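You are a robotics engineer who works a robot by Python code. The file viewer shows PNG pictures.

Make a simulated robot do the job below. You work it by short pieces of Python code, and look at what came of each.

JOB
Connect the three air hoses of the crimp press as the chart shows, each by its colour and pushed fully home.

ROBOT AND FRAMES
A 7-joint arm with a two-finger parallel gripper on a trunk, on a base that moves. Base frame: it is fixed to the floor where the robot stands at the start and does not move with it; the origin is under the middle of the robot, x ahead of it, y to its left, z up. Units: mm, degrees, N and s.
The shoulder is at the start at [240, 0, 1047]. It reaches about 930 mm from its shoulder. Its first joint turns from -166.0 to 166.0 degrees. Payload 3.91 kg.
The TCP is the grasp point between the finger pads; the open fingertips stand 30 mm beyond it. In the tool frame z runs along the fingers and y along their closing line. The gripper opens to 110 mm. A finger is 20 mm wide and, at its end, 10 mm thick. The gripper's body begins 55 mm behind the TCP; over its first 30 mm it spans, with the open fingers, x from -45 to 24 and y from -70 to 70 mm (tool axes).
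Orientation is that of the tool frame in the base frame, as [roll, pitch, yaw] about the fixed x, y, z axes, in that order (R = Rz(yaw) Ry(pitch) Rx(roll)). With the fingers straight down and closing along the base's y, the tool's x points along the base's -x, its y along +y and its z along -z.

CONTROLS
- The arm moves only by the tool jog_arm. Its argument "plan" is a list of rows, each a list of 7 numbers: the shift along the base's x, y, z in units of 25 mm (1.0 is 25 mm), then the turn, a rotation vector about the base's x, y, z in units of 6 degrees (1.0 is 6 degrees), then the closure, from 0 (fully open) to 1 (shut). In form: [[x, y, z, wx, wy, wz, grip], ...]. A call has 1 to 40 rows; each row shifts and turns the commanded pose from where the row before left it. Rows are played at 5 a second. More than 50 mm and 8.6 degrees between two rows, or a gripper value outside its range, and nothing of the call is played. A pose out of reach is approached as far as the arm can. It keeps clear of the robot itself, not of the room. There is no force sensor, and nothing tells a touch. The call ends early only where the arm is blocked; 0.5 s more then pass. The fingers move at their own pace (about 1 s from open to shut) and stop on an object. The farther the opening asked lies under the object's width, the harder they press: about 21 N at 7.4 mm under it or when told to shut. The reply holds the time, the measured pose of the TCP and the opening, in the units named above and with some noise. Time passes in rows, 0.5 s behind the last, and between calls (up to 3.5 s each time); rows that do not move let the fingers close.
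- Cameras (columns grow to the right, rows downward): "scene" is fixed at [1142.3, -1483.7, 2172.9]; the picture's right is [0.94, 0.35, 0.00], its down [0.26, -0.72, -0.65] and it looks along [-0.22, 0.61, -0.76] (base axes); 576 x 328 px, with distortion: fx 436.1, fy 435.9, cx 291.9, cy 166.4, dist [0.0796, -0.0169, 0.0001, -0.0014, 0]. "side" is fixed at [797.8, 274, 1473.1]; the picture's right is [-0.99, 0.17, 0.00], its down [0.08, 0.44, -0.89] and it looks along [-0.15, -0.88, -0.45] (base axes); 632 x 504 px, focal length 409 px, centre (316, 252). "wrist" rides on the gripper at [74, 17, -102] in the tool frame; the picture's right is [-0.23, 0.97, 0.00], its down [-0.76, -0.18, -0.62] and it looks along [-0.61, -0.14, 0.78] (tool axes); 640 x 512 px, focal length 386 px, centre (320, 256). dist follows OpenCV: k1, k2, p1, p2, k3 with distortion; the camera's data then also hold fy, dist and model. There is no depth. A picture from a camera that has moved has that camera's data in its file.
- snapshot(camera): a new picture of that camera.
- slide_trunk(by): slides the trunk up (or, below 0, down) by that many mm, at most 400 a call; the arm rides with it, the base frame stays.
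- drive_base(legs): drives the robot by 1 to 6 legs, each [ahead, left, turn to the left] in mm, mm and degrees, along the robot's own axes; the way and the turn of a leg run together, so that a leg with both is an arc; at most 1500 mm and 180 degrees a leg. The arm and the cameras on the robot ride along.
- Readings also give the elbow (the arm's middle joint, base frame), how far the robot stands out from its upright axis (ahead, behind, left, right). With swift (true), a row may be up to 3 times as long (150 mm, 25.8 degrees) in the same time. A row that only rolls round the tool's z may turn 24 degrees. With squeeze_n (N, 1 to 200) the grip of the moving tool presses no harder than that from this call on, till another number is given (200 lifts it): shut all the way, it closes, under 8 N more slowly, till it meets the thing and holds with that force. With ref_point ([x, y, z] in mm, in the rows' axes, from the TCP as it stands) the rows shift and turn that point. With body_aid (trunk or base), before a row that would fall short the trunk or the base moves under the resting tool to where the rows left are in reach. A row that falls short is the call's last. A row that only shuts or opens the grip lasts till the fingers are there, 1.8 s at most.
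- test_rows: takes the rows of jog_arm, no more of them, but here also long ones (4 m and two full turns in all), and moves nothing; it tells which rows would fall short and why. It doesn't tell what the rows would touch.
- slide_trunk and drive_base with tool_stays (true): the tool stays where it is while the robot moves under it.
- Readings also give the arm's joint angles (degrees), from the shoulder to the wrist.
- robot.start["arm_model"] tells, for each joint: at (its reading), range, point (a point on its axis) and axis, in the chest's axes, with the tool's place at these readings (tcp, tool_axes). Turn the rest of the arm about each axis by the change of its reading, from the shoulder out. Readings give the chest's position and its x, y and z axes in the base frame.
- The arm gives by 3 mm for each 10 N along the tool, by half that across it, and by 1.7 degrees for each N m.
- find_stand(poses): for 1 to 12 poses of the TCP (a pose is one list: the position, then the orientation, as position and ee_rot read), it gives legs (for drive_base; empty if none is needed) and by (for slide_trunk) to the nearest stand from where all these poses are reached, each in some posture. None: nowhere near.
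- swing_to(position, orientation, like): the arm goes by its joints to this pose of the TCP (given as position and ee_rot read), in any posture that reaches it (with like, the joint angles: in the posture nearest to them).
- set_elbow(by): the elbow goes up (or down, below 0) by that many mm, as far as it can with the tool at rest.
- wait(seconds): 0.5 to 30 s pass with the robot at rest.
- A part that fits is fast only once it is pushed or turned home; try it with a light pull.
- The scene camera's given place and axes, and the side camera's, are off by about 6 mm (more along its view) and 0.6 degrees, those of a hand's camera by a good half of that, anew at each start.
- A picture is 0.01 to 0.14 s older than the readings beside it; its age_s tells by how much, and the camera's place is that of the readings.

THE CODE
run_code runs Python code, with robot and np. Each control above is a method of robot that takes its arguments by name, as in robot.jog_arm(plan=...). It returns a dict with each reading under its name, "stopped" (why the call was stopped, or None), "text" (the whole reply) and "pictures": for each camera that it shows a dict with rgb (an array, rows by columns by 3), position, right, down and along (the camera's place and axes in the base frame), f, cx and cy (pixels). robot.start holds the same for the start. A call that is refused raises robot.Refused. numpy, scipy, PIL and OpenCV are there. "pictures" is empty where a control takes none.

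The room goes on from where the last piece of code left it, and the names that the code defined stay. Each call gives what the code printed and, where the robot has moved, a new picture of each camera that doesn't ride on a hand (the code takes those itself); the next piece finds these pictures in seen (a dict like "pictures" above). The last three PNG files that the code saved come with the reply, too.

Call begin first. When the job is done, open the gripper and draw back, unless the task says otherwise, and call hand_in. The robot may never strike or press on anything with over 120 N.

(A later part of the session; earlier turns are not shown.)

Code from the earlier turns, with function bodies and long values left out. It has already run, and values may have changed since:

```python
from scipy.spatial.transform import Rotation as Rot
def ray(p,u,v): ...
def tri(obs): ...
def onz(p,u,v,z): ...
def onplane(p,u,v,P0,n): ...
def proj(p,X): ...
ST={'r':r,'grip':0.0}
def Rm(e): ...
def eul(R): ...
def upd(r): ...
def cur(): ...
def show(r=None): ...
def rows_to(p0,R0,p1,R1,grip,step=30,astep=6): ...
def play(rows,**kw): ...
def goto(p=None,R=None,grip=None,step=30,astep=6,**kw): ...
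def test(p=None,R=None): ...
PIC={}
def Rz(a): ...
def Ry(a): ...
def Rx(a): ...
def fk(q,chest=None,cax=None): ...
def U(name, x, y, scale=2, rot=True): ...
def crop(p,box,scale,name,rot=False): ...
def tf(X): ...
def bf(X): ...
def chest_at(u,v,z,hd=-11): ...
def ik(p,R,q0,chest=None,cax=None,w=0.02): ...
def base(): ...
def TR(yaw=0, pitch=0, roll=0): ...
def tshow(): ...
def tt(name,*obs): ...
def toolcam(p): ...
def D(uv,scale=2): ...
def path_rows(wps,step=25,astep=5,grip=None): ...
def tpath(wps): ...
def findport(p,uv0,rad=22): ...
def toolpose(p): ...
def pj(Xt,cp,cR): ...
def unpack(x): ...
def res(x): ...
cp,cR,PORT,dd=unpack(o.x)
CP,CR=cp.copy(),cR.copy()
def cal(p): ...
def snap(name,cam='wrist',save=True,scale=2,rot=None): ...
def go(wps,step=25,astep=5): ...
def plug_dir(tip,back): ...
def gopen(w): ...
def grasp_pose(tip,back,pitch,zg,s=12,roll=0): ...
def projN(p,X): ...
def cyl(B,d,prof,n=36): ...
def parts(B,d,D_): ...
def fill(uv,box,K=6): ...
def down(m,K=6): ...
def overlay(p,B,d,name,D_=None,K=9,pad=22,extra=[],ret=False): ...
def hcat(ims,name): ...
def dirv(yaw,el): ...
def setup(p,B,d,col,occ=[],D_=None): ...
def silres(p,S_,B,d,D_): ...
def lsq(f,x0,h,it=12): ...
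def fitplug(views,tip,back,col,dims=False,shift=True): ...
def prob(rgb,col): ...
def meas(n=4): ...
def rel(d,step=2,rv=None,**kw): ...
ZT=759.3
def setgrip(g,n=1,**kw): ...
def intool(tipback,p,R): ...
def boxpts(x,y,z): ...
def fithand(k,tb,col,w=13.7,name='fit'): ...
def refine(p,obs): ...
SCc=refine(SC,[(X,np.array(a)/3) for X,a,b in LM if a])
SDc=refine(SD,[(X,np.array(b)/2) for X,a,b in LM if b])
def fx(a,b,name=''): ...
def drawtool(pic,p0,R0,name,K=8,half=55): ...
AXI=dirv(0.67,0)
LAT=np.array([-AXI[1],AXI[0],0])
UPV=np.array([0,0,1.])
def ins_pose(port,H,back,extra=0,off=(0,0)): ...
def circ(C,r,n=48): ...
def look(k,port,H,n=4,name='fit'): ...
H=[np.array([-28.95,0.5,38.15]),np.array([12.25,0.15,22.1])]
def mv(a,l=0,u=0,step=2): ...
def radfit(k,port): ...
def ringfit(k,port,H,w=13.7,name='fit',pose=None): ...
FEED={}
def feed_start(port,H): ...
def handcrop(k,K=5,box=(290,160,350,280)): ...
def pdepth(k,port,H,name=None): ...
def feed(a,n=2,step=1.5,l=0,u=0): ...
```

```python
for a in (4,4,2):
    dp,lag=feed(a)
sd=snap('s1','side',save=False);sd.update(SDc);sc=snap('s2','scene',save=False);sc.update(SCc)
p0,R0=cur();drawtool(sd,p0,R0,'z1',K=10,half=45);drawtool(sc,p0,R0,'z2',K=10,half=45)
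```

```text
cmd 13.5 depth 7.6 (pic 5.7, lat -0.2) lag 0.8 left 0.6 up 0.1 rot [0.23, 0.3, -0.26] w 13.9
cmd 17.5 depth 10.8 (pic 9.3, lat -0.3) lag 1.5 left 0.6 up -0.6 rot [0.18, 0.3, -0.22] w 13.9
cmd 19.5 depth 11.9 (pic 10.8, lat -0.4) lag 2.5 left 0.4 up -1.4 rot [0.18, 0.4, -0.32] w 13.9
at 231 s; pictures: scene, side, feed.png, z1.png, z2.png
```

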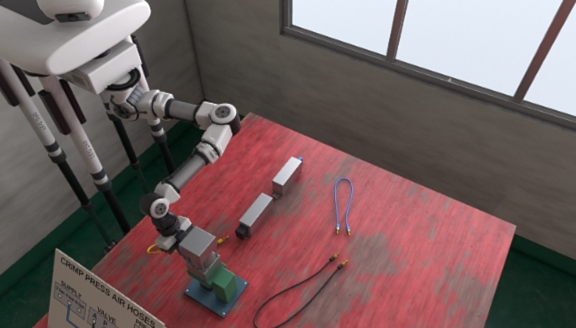

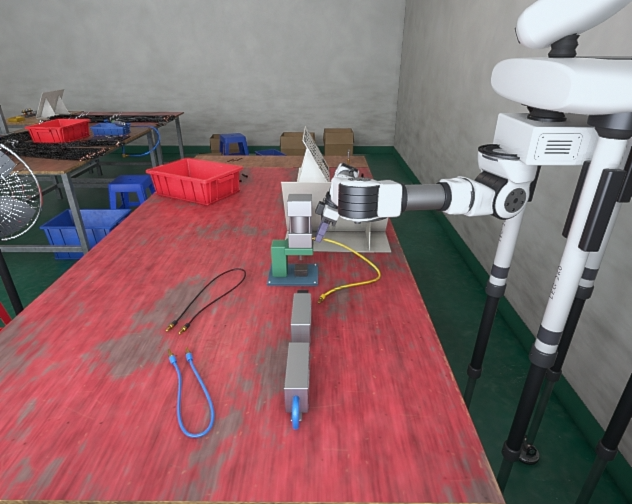

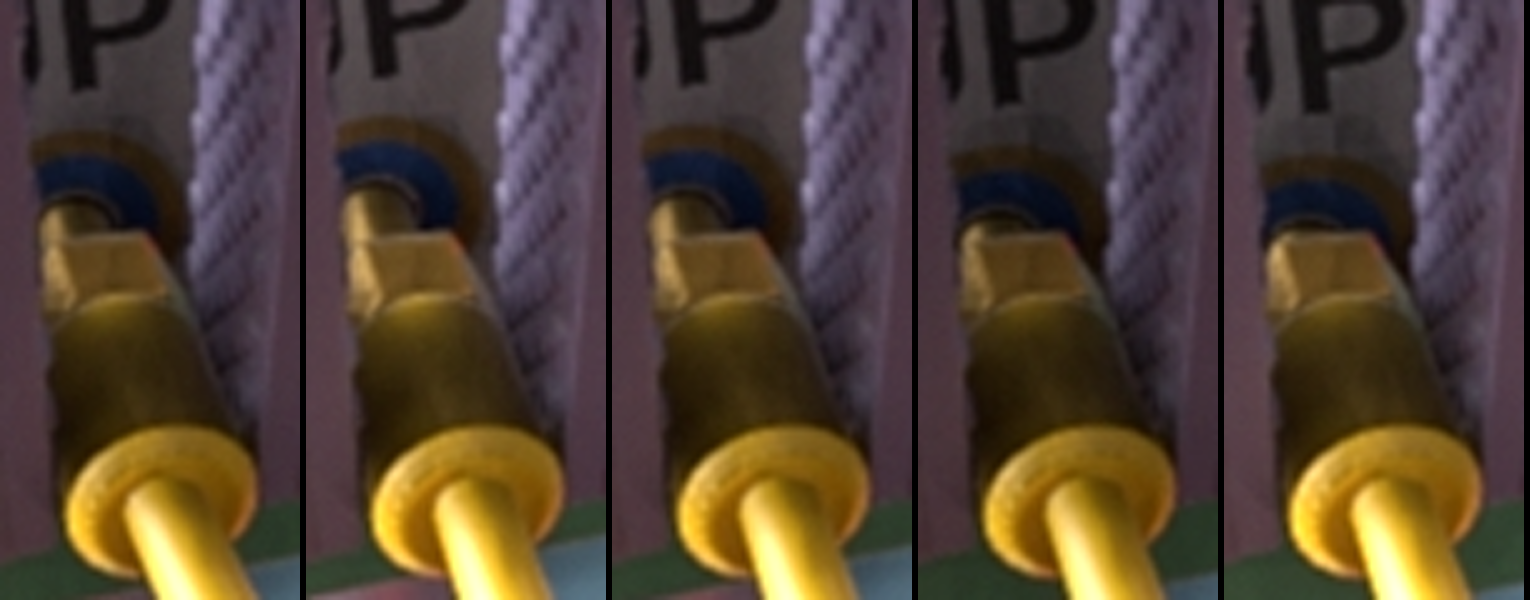

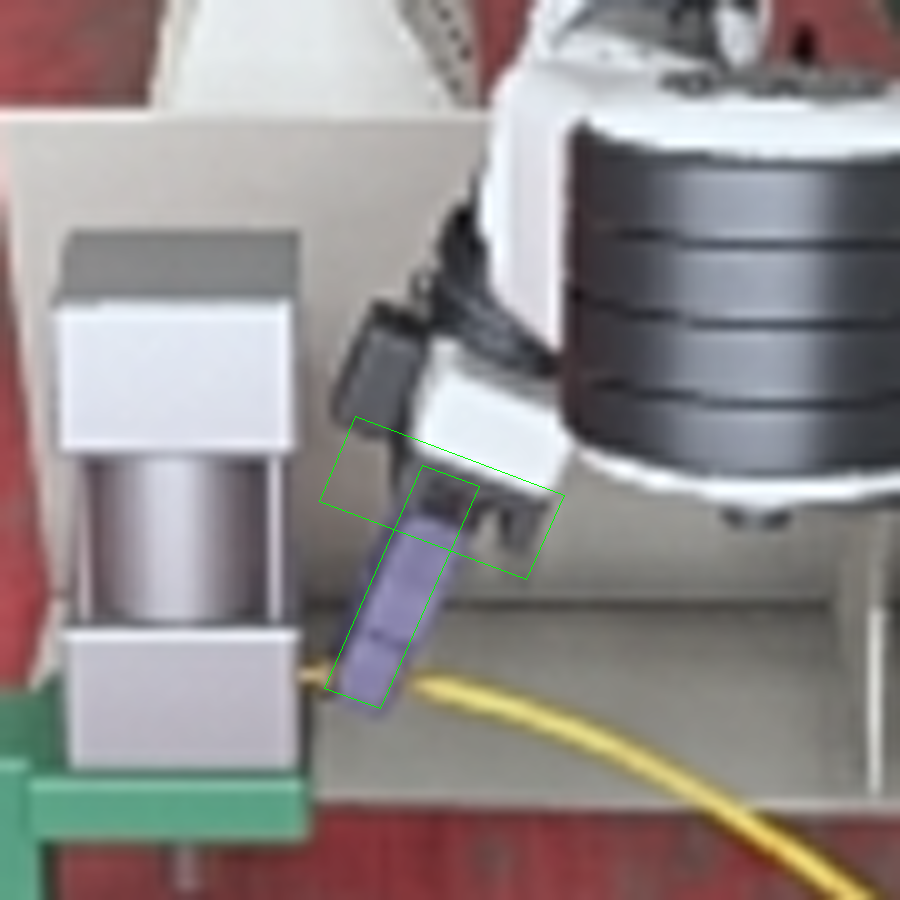

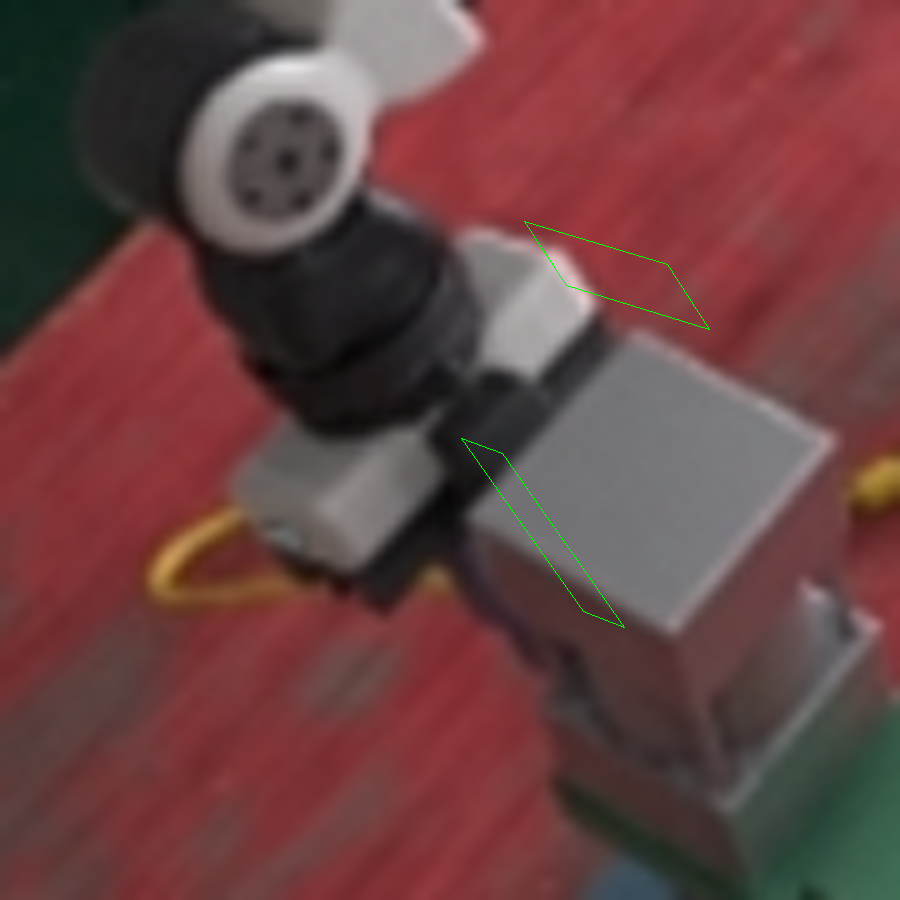

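```python
feed(0,l=-0.8)
for a in (2,1.5,1.5,1.5):
    dp,lag=feed(a)
```

```text
cmd 19.5 depth 11.9 (pic 10.8, lat -0.3) lag 2.5 left 0.4 up -1.4 rot [0.18, 0.4, -0.22] w 13.9
cmd 21.5 depth 13.1 (pic 11.8, lat -0.3) lag 3.3 left 0.7 up -1.2 rot [0.32, 0.75, -0.32] w 13.9
cmd 23.0 depth 13.5 (pic 12.3, lat -0.3) lag 4.4 left 0.8 up -0.3 rot [0.22, 0.75, -0.36] w 13.9
cmd 24.5 depth 14.8 (pic 13.1, lat -0.3) lag 4.6 left 0.2 up -0.9 rot [0.36, 0.8, -0.35] w 13.9
cmd 26.0 depth 14.5 (pic 13.5, lat -0.3) lag 6.4 left 1.7 up -0.7 rot [0.45, 0.9, -0.21] w 13.9
at 237 s; pictures: scene, side, feed.png
```

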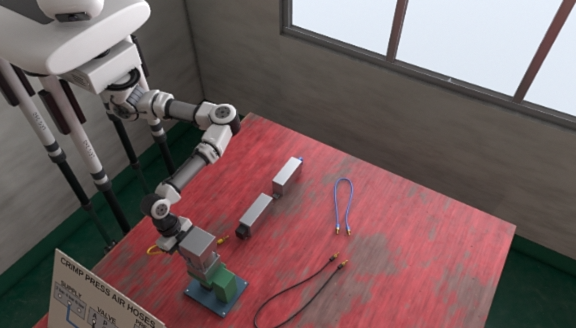

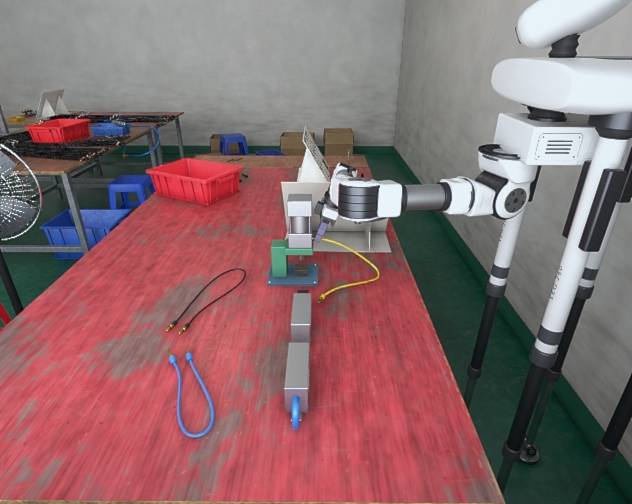

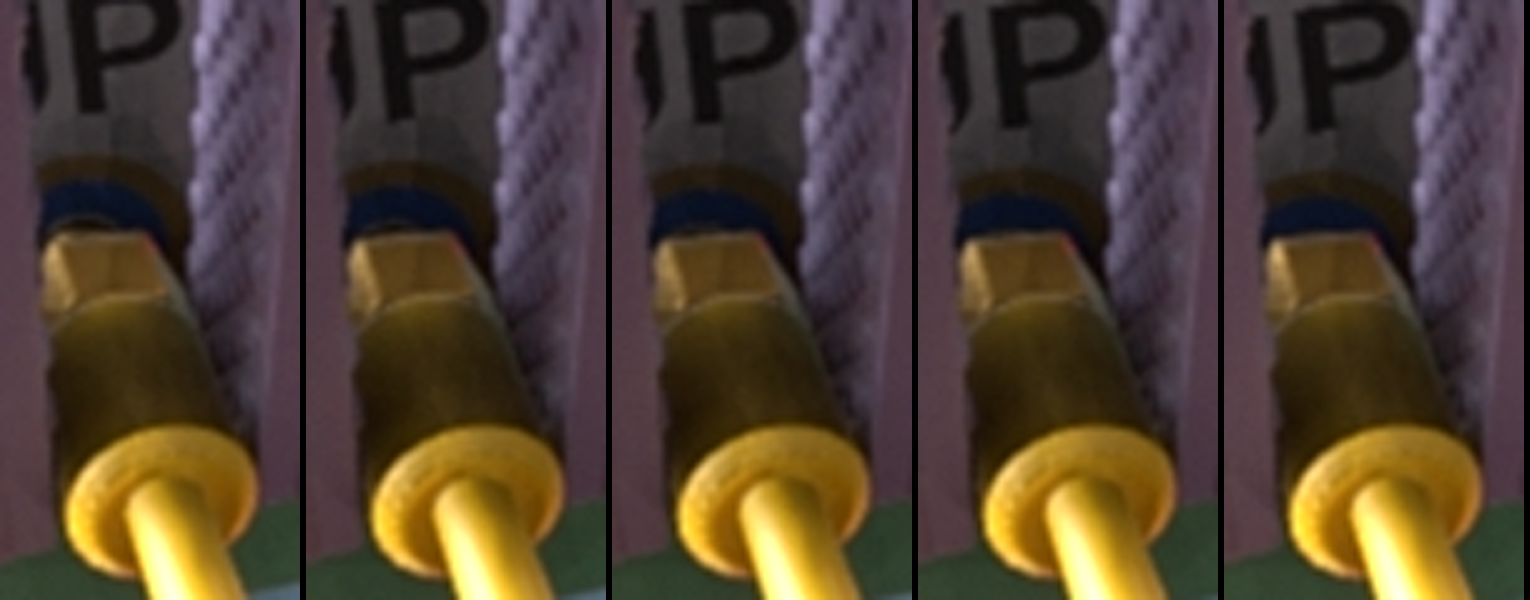

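```python
for a in (1.5,1.5,1.5):
    dp,lag=feed(a)
    if lag>9: break
```

```text
cmd 27.5 depth 18.2 (pic 16.1, lat -0.2) lag 4.2 left 0.8 up -0.9 rot [0.36, 0.8, -0.25] w 13.9
cmd 29.0 depth 18.0 (pic 17.5, lat -0.4) lag 5.9 left 1.0 up -0.2 rot [0.22, 0.75, -0.26] w 13.9
cmd 30.5 depth 18.7 (pic 18.3, lat -0.5) lag 6.7 left 0.8 up -0.1 rot [0.41, 1.0, -0.23] w 13.8
at 240 s; pictures: scene, side, feed.png
```

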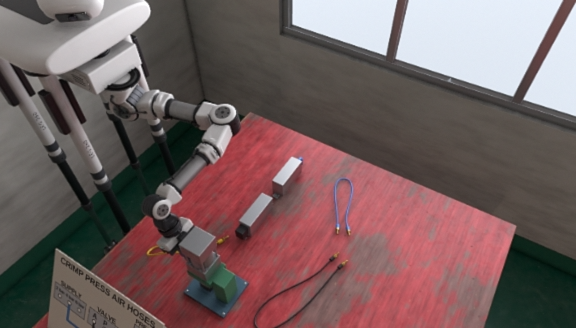

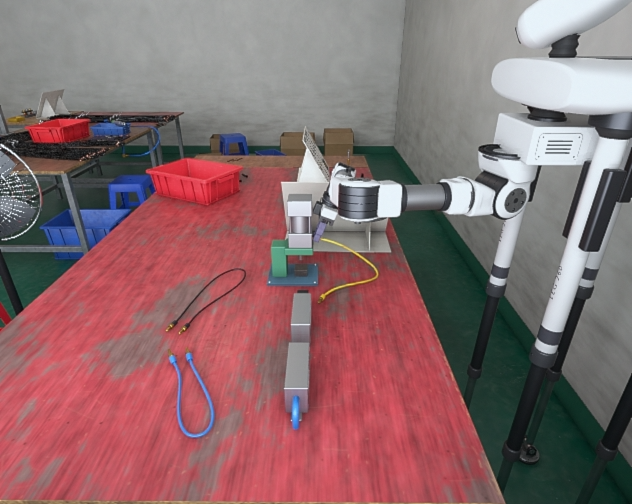

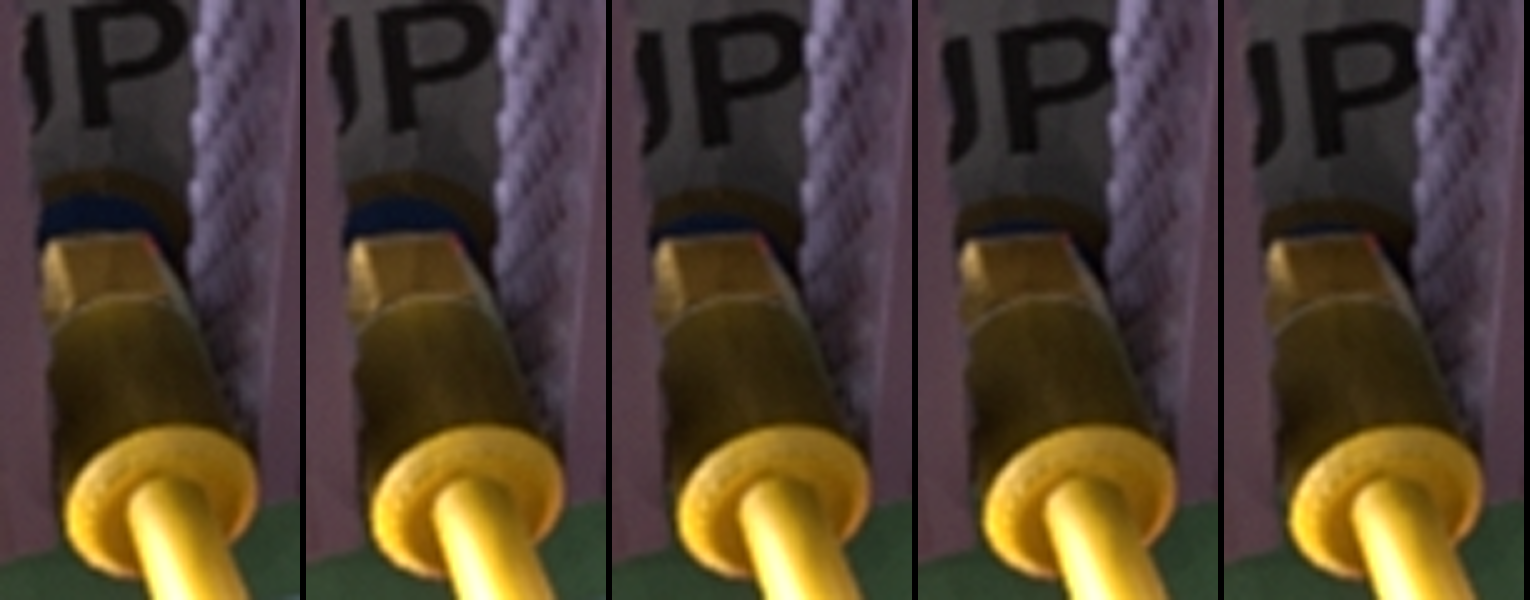

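```python
for a in (1.2,-7,-2.5,-2):
    dp,lag=feed(a)
```

```text
cmd 31.7 depth 18.7 (pic 18.4, lat -0.6) lag 7.9 left 0.7 up -0.1 rot [0.45, 1.15, -0.31] w 13.8
cmd 24.7 depth 18.7 (pic 18.4, lat -0.5) lag 0.8 left 0.9 up 0.2 rot [0.27, 0.45, -0.09] w 13.8
cmd 22.2 depth 18.7 (pic 18.1, lat -0.3) lag -1.6 left 0.8 up 0.2 rot [0.18, 0.15, -0.22] w 13.8
cmd 20.2 depth 18.6 (pic 18.0, lat -0.4) lag -3.5 left 0.9 up 0.3 rot [0.1, -0.3, -0.16] w 13.8
at 244 s; pictures: scene, side, feed.png
```

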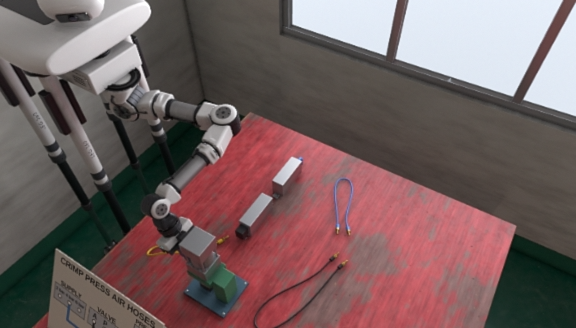

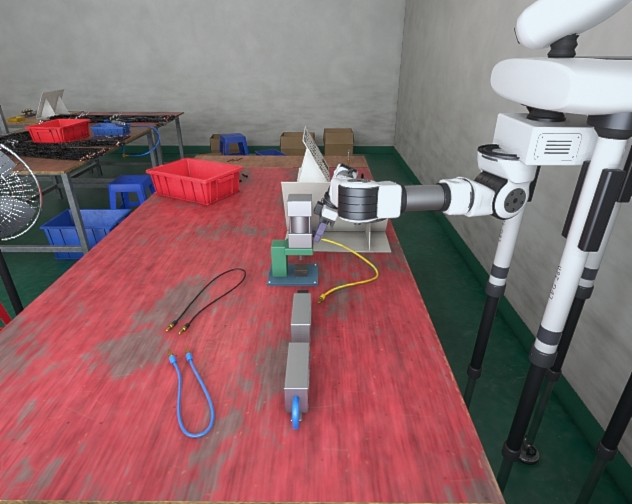

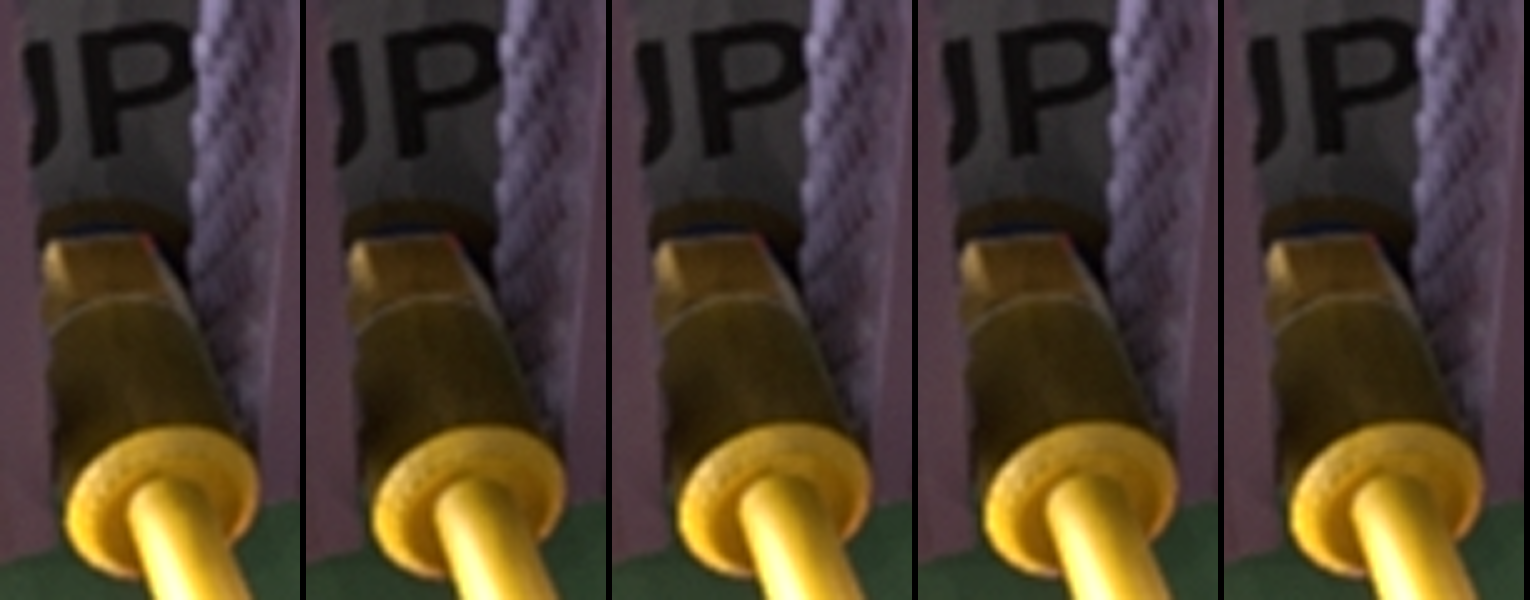

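```python
feed(9,step=3);feed(-5.3,step=3)
setgrip(gopen(30));tshow()
p0,R0=cur();goto(p0-R0[:,2]*45+bf([-10,0,0]),R0,step=8);tshow()
p=snap('h6')
go([(bf([660,-720,980]),TR(0,5))],step=15);p=snap('i1')
```

```text
cmd 29.2 depth 18.7 (pic 15.6, lat -2.0) lag 5.4 left 0.9 up 0.2 rot [0.36, 0.85, -0.2] w 13.8
cmd 23.9 depth 18.7 (pic 18.5, lat -0.5) lag 0.1 left 0.9 up 0.3 rot [0.09, 0.3, -0.26] w 13.8
t 247.6 uvz [ 741.3 -810.7  926.2] toolz [0.375, 0.003, -0.927] w 29.8 q [-20.0, 92.0, 97.7, 113.3, -66.6, -84.1, -96.4] elb [ 649.5 -455.1 1166.4] ch 1157.4 None
t 249.4 uvz [ 712.3 -810.8  966.8] toolz [0.375, 0.003, -0.927] w 29.8 q [-20.6, 94.4, 92.7, 118.2, -70.7, -88.8, -99.0] elb [ 644.6 -450.6 1183.5] ch 1157.4 None
3 every row is in reach
t 251.5 uvz [ 659.4 -720.6  981.8] toolz [0.091, -0.005, -0.996] w 29.8 q [-36.1, 90.9, 85.7, 126.5, -88.0, -92.8, -90.1] elb [ 609.2 -360.9 1166.5] ch 1157.5 None
at 251 s; pictures: scene, side, feed.png, h6.png, i1.png
```

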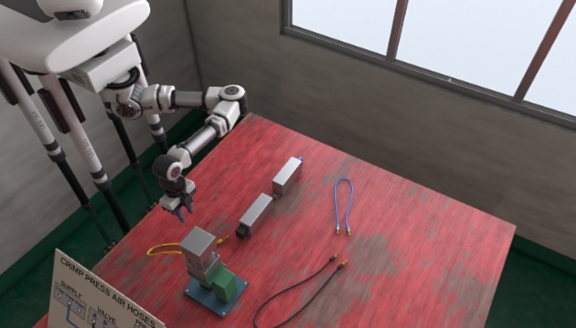

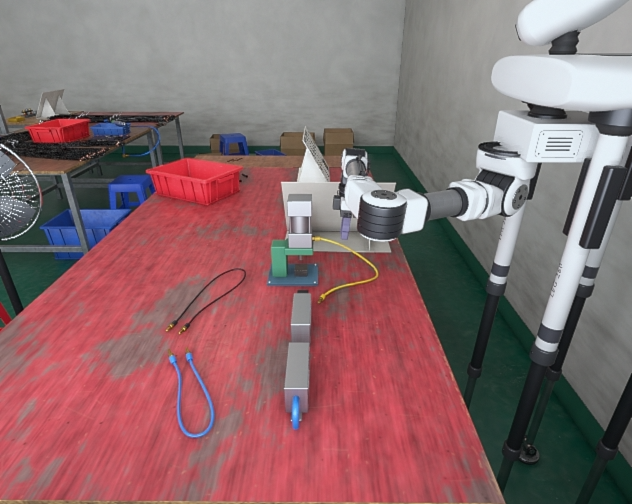

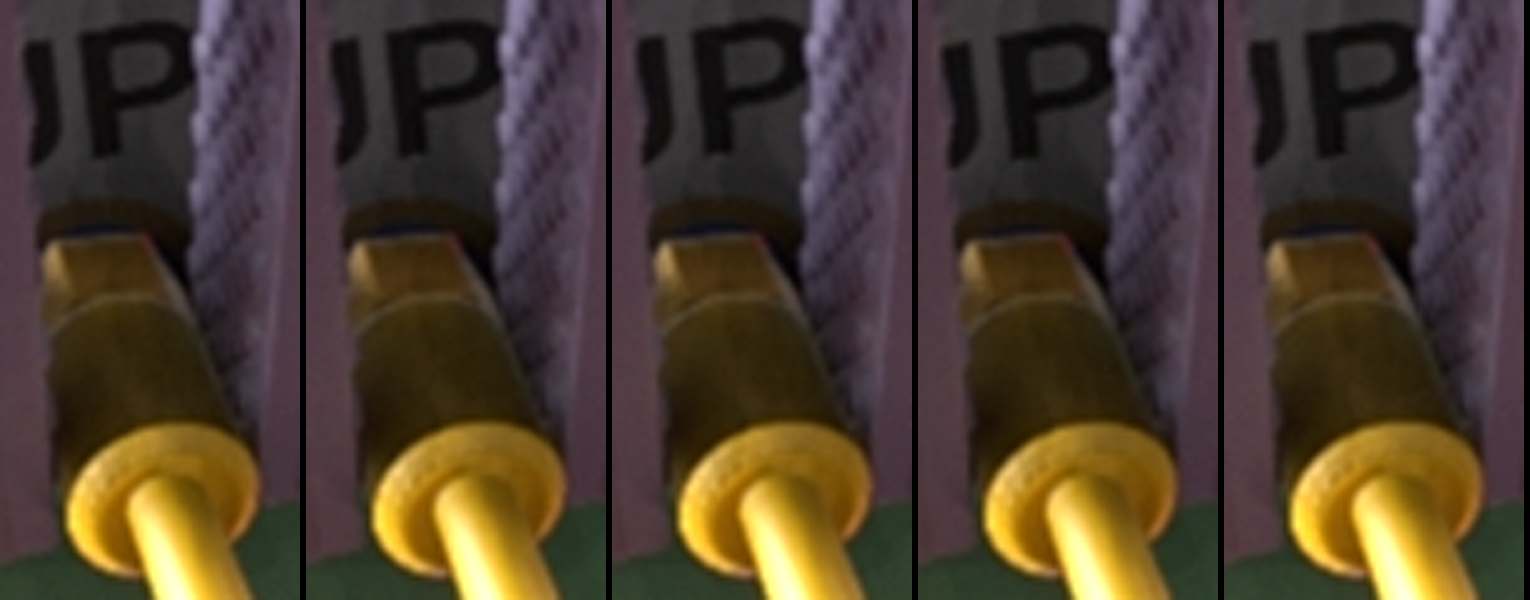

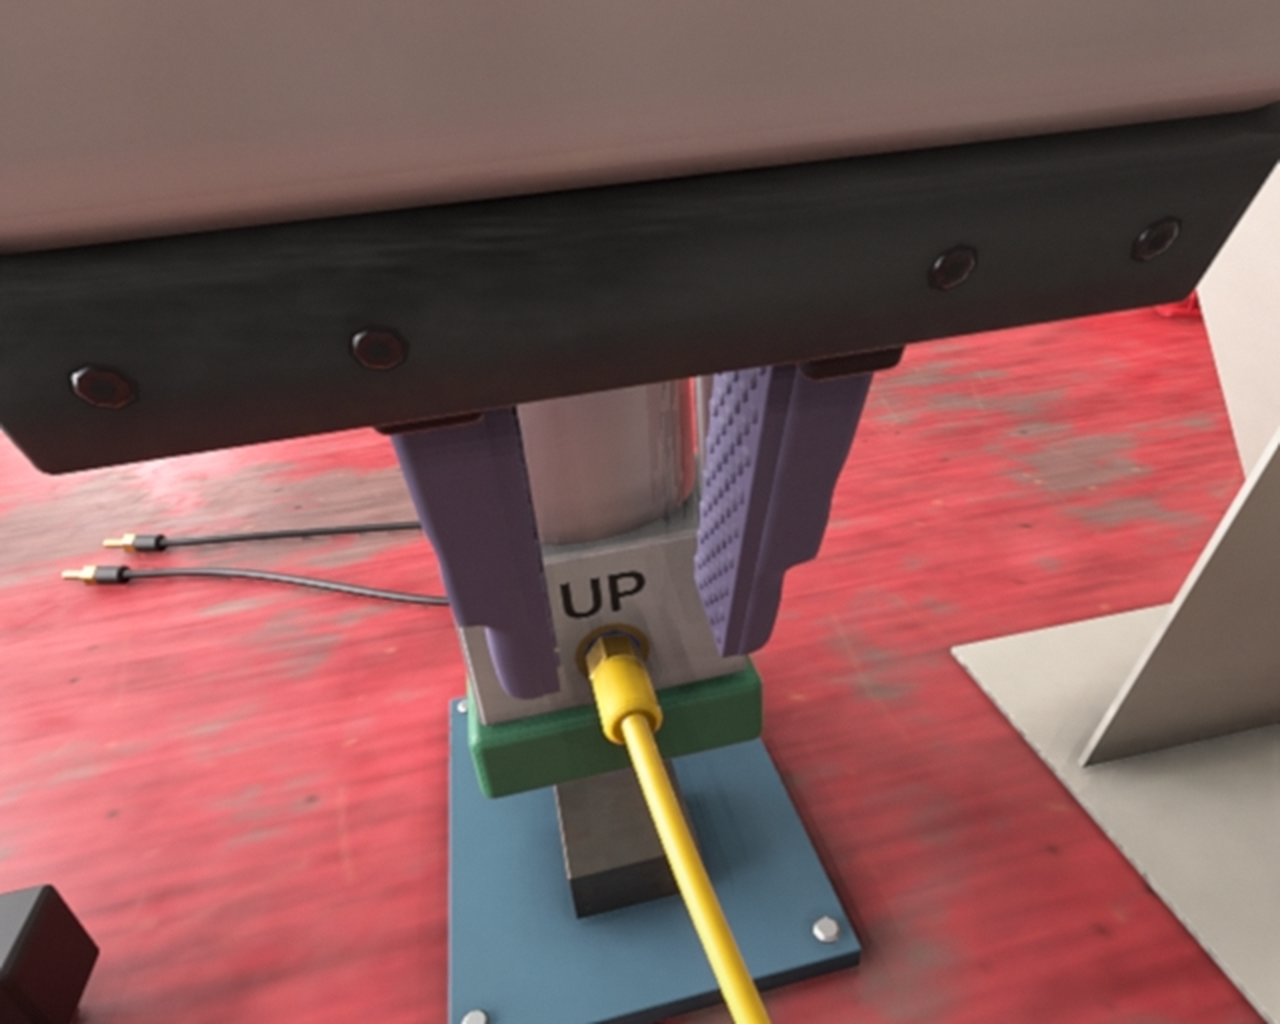

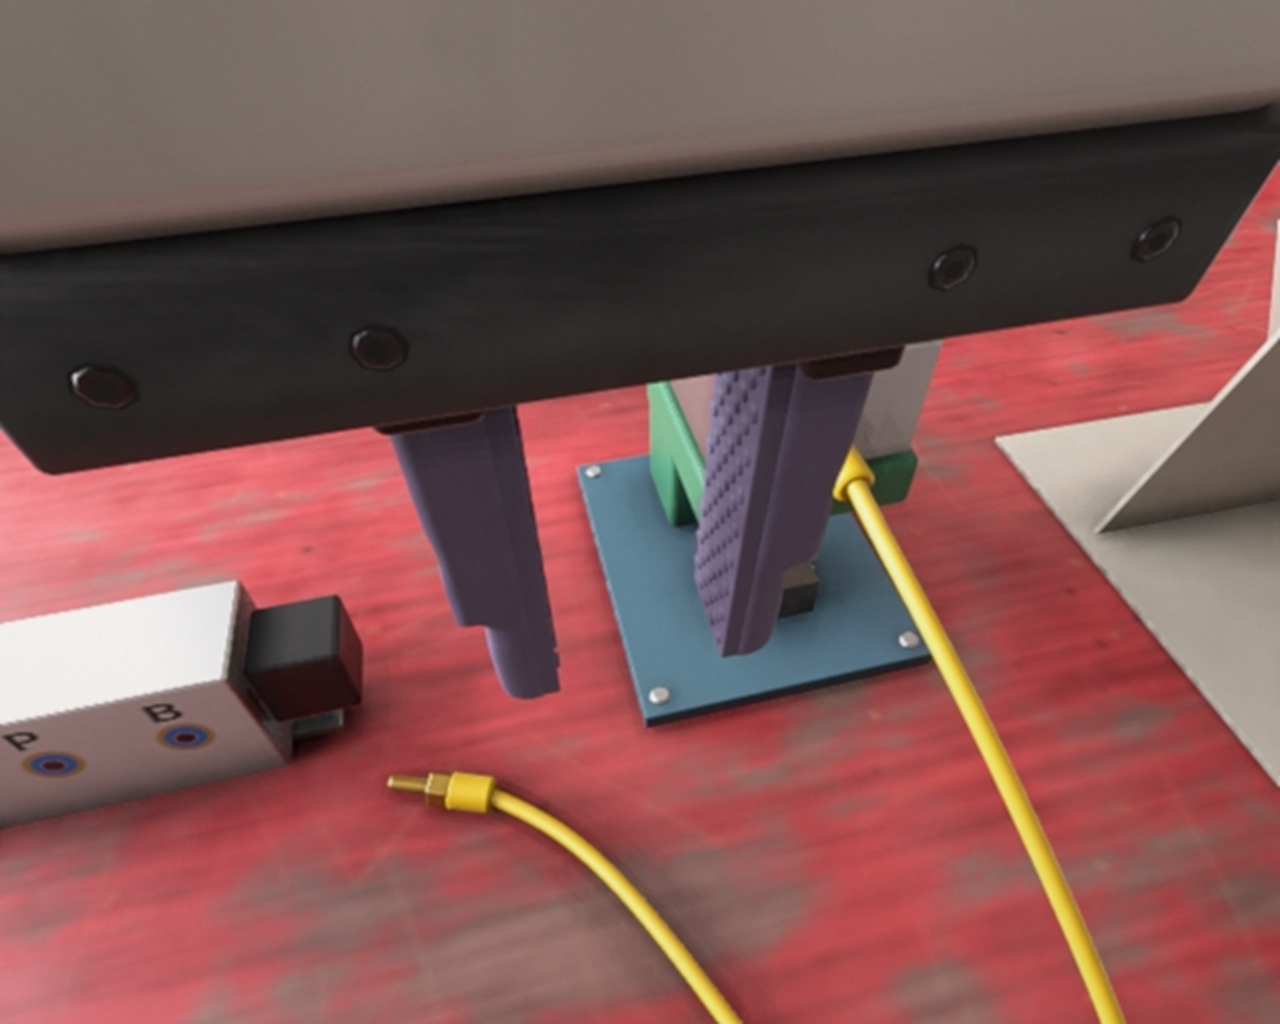

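```python
a=tf(onz(*U('i1',389,782),767));b=tf(onz(*U('i1',494,796),767));print(a,b,plug_dir(a,b),np.linalg.norm(a-b))
ST['grip']=gopen(34)
go([(bf([650,-660,900]),TR(40,0))],step=15);p=snap('i2')
```

```text
[ 739.  -629.7  767. ] [ 722.8 -672.1  767. ] (array([0.4, 0.9, 0. ]), np.float64(69.08014434319232), np.float64(0.0)) 45.3395684837697
6 every row is in reach
t 253.7 uvz [ 651.3 -660.3  899.5] toolz [-0.003, -0.002, -1.0] w 33.9 q [-46.8, 84.4, 94.5, 128.8, -82.9, -89.9, -122.5] elb [ 572.6 -306.6 1110.4] ch 1147.4 None
at 254 s; pictures: scene, side, i2.png
```

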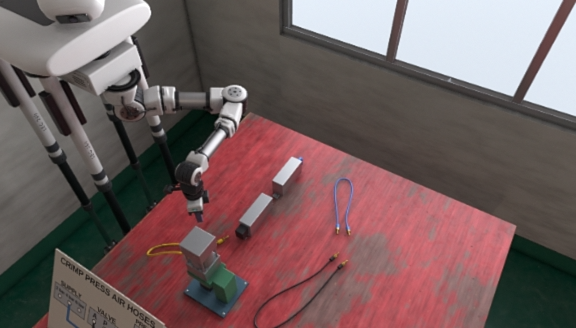

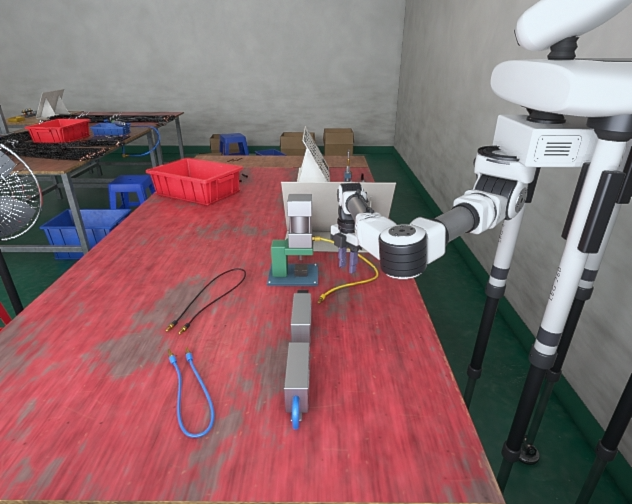

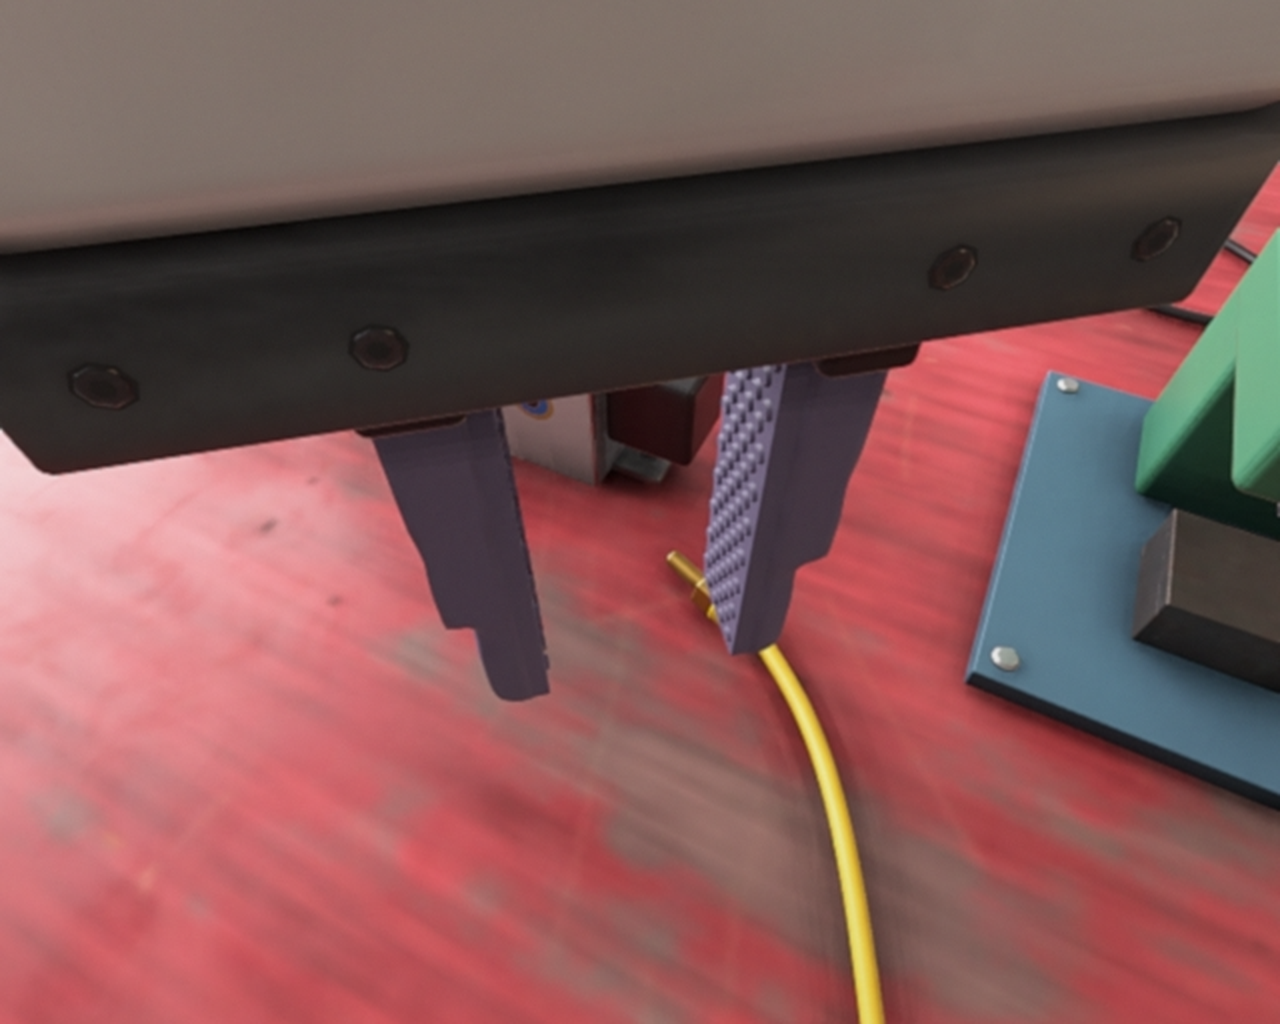

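```python
gp,gR,G,yaw,el=grasp_pose(a,b,17,26,s=10);print(G,yaw,tf(gp))
go([(gp+bf([0,10,65]),gR),(gp+[0,0,40],gR)],step=12);meas(2);p=snap('i3')
y2=fitplug(['i1','i3'],a,b,'yellow');print(y2,plug_dir(*y2))
```

```text
[ 726.4 -662.7  767. ] 69.08014434319232 [ 723.7 -669.8  791.9]
6 every row is in reach
t 256.3 uvz [ 725.1 -669.2  831.9] toolz [0.101, 0.281, -0.954] w 33.9 q [-32.5, 81.4, 103.6, 111.6, -68.7, -95.9, -150.3] elb [ 615.2 -383.5 1090.4] ch 1155.1 None
fit [725.36, -670.13, 764.64, 70.2, 1.05, 44.2, 6.9, 2.84, 0.62, 0.32, -0.07, -0.61] 60.100476322169726
(array([ 740.3, -628.6,  765.4]), array([ 725.4, -670.1,  764.6])) (array([0.3, 0.9, 0. ]), np.float64(70.20003981652047), np.float64(1.0460949689095744))
at 257 s; pictures: scene, side, i3.png, fit.png
```

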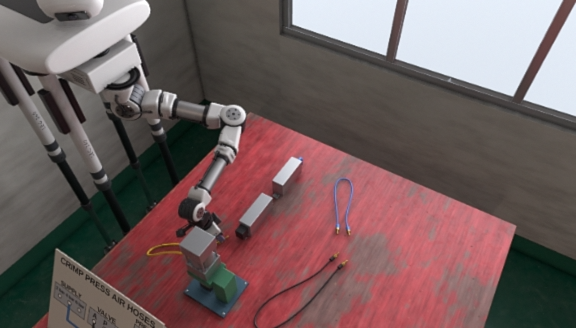

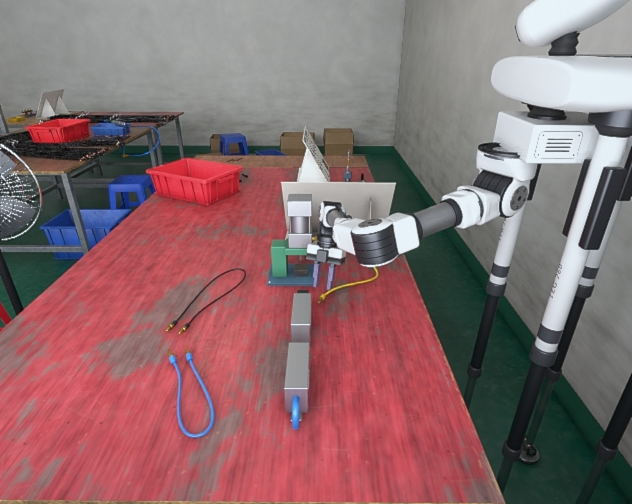

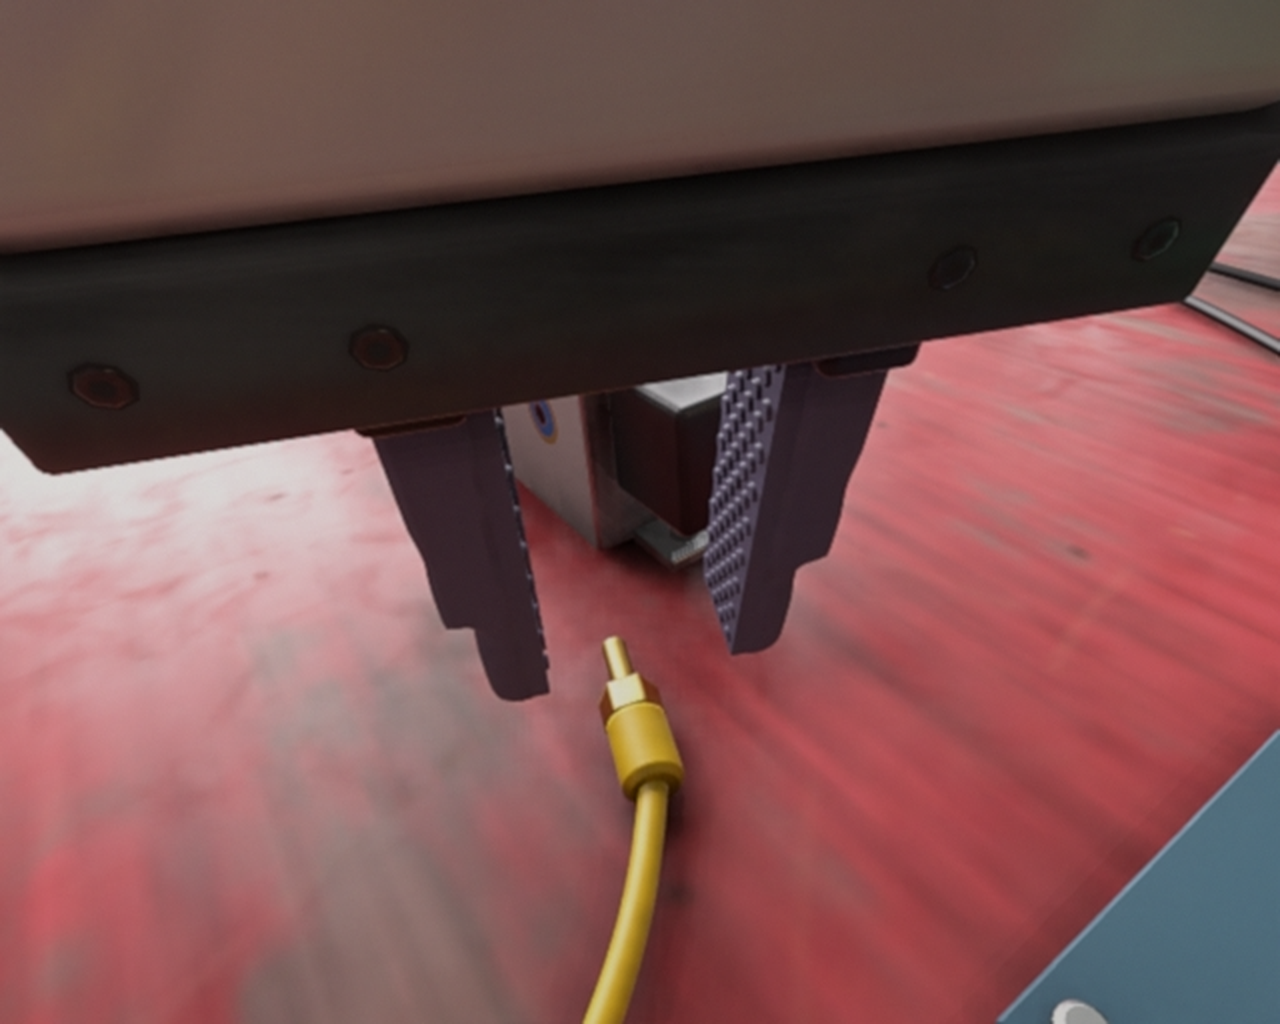

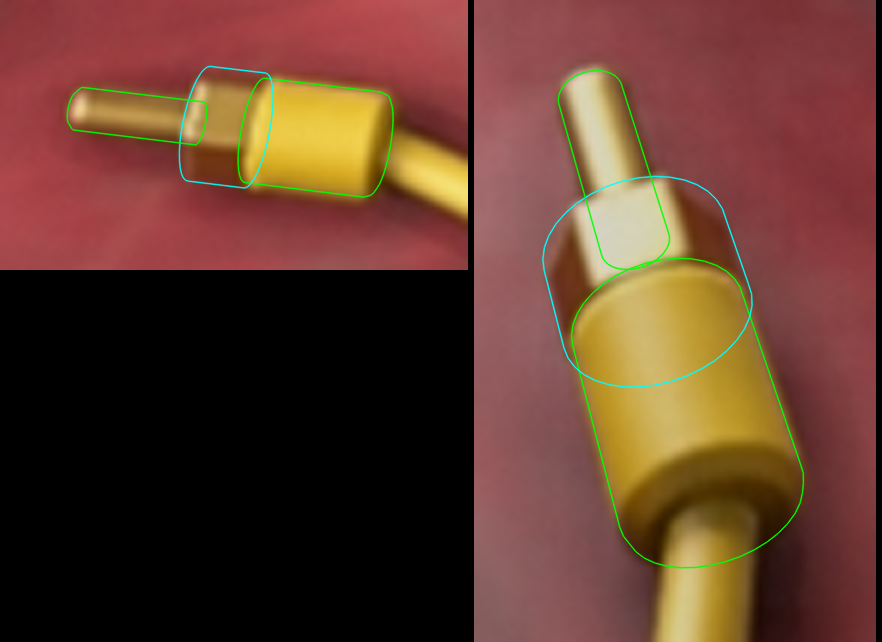

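```python
def settle_z(tb,view,zs=766.3):
    c=tf(PIC[view]['position']);d=plug_dir(*tb)[0];low=min(tb[1][2],(tb[1]+d*26)[2]);m=tb[1]+d*9;rd=m-c
    sh=rd*(zs-low)/rd[2];return tb[0]+sh,tb[1]+sh
def pick(tb,pitch,s,col,name,lift=35,clear=0.6,roll=0):
    d,yaw,el=plug_dir(*tb);R=TR(yaw,pitch,roll);G=bf(tb[1]+d*s)
    low=min((R@np.array([x,y,30]))[2] for x in(-9.3,9.3) for y in(-15,15))
    zg=(ZT+clear-low-G[2])/(-R[2,2]);gp=G-R[:,2]*zg;print('zg %.1f'%zg,tf(gp))
    goto(gp+[0,0,12],R,step=6);t,_=meas(2);err=tf(gp+[0,0,12]-t)
    rel(np.array([0,0,-12])+err*0.5,step=3);print(tf(meas(2)[0]))
    snap(name+'a',save=False)
    setgrip(gopen(18));setgrip(1.0);pg,Rg=meas(2);tshow()
    rel([0,0,lift],step=5);meas(2);snap(name)
    tbt=intool(tb,pg,Rg);print('pre',tbt)
    return fithand(name,tbt,col)
y2=settle_z(y2,'i3');print(y2)
H=pick(y2,18,10,'yellow','i4')
```

```text
(array([ 739.7, -629.7,  767.1]), array([ 724.7, -671.3,  766.3]))
zg 26.1 [ 725.4 -669.5  791.3]
[ 726.2 -670.8  791.2]
t 262.7 uvz [ 726.2 -670.8  791.3] toolz [0.106, 0.285, -0.953] w 13.6 q [-31.8, 78.0, 106.9, 108.7, -64.2, -93.8, -151.0] elb [ 615.2 -388.  1068.8] ch 1155.1 None
pre [array([-33.8,   1.4,  36.2]), array([ 8.6,  1.3, 23.5])]
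hand [8.75, 0.51, 23.53, 180.76, 16.19] tip [-33.69, -0.05, 35.86] 46.6
at 265 s; pictures: scene, side, i4.png, fit.png
```

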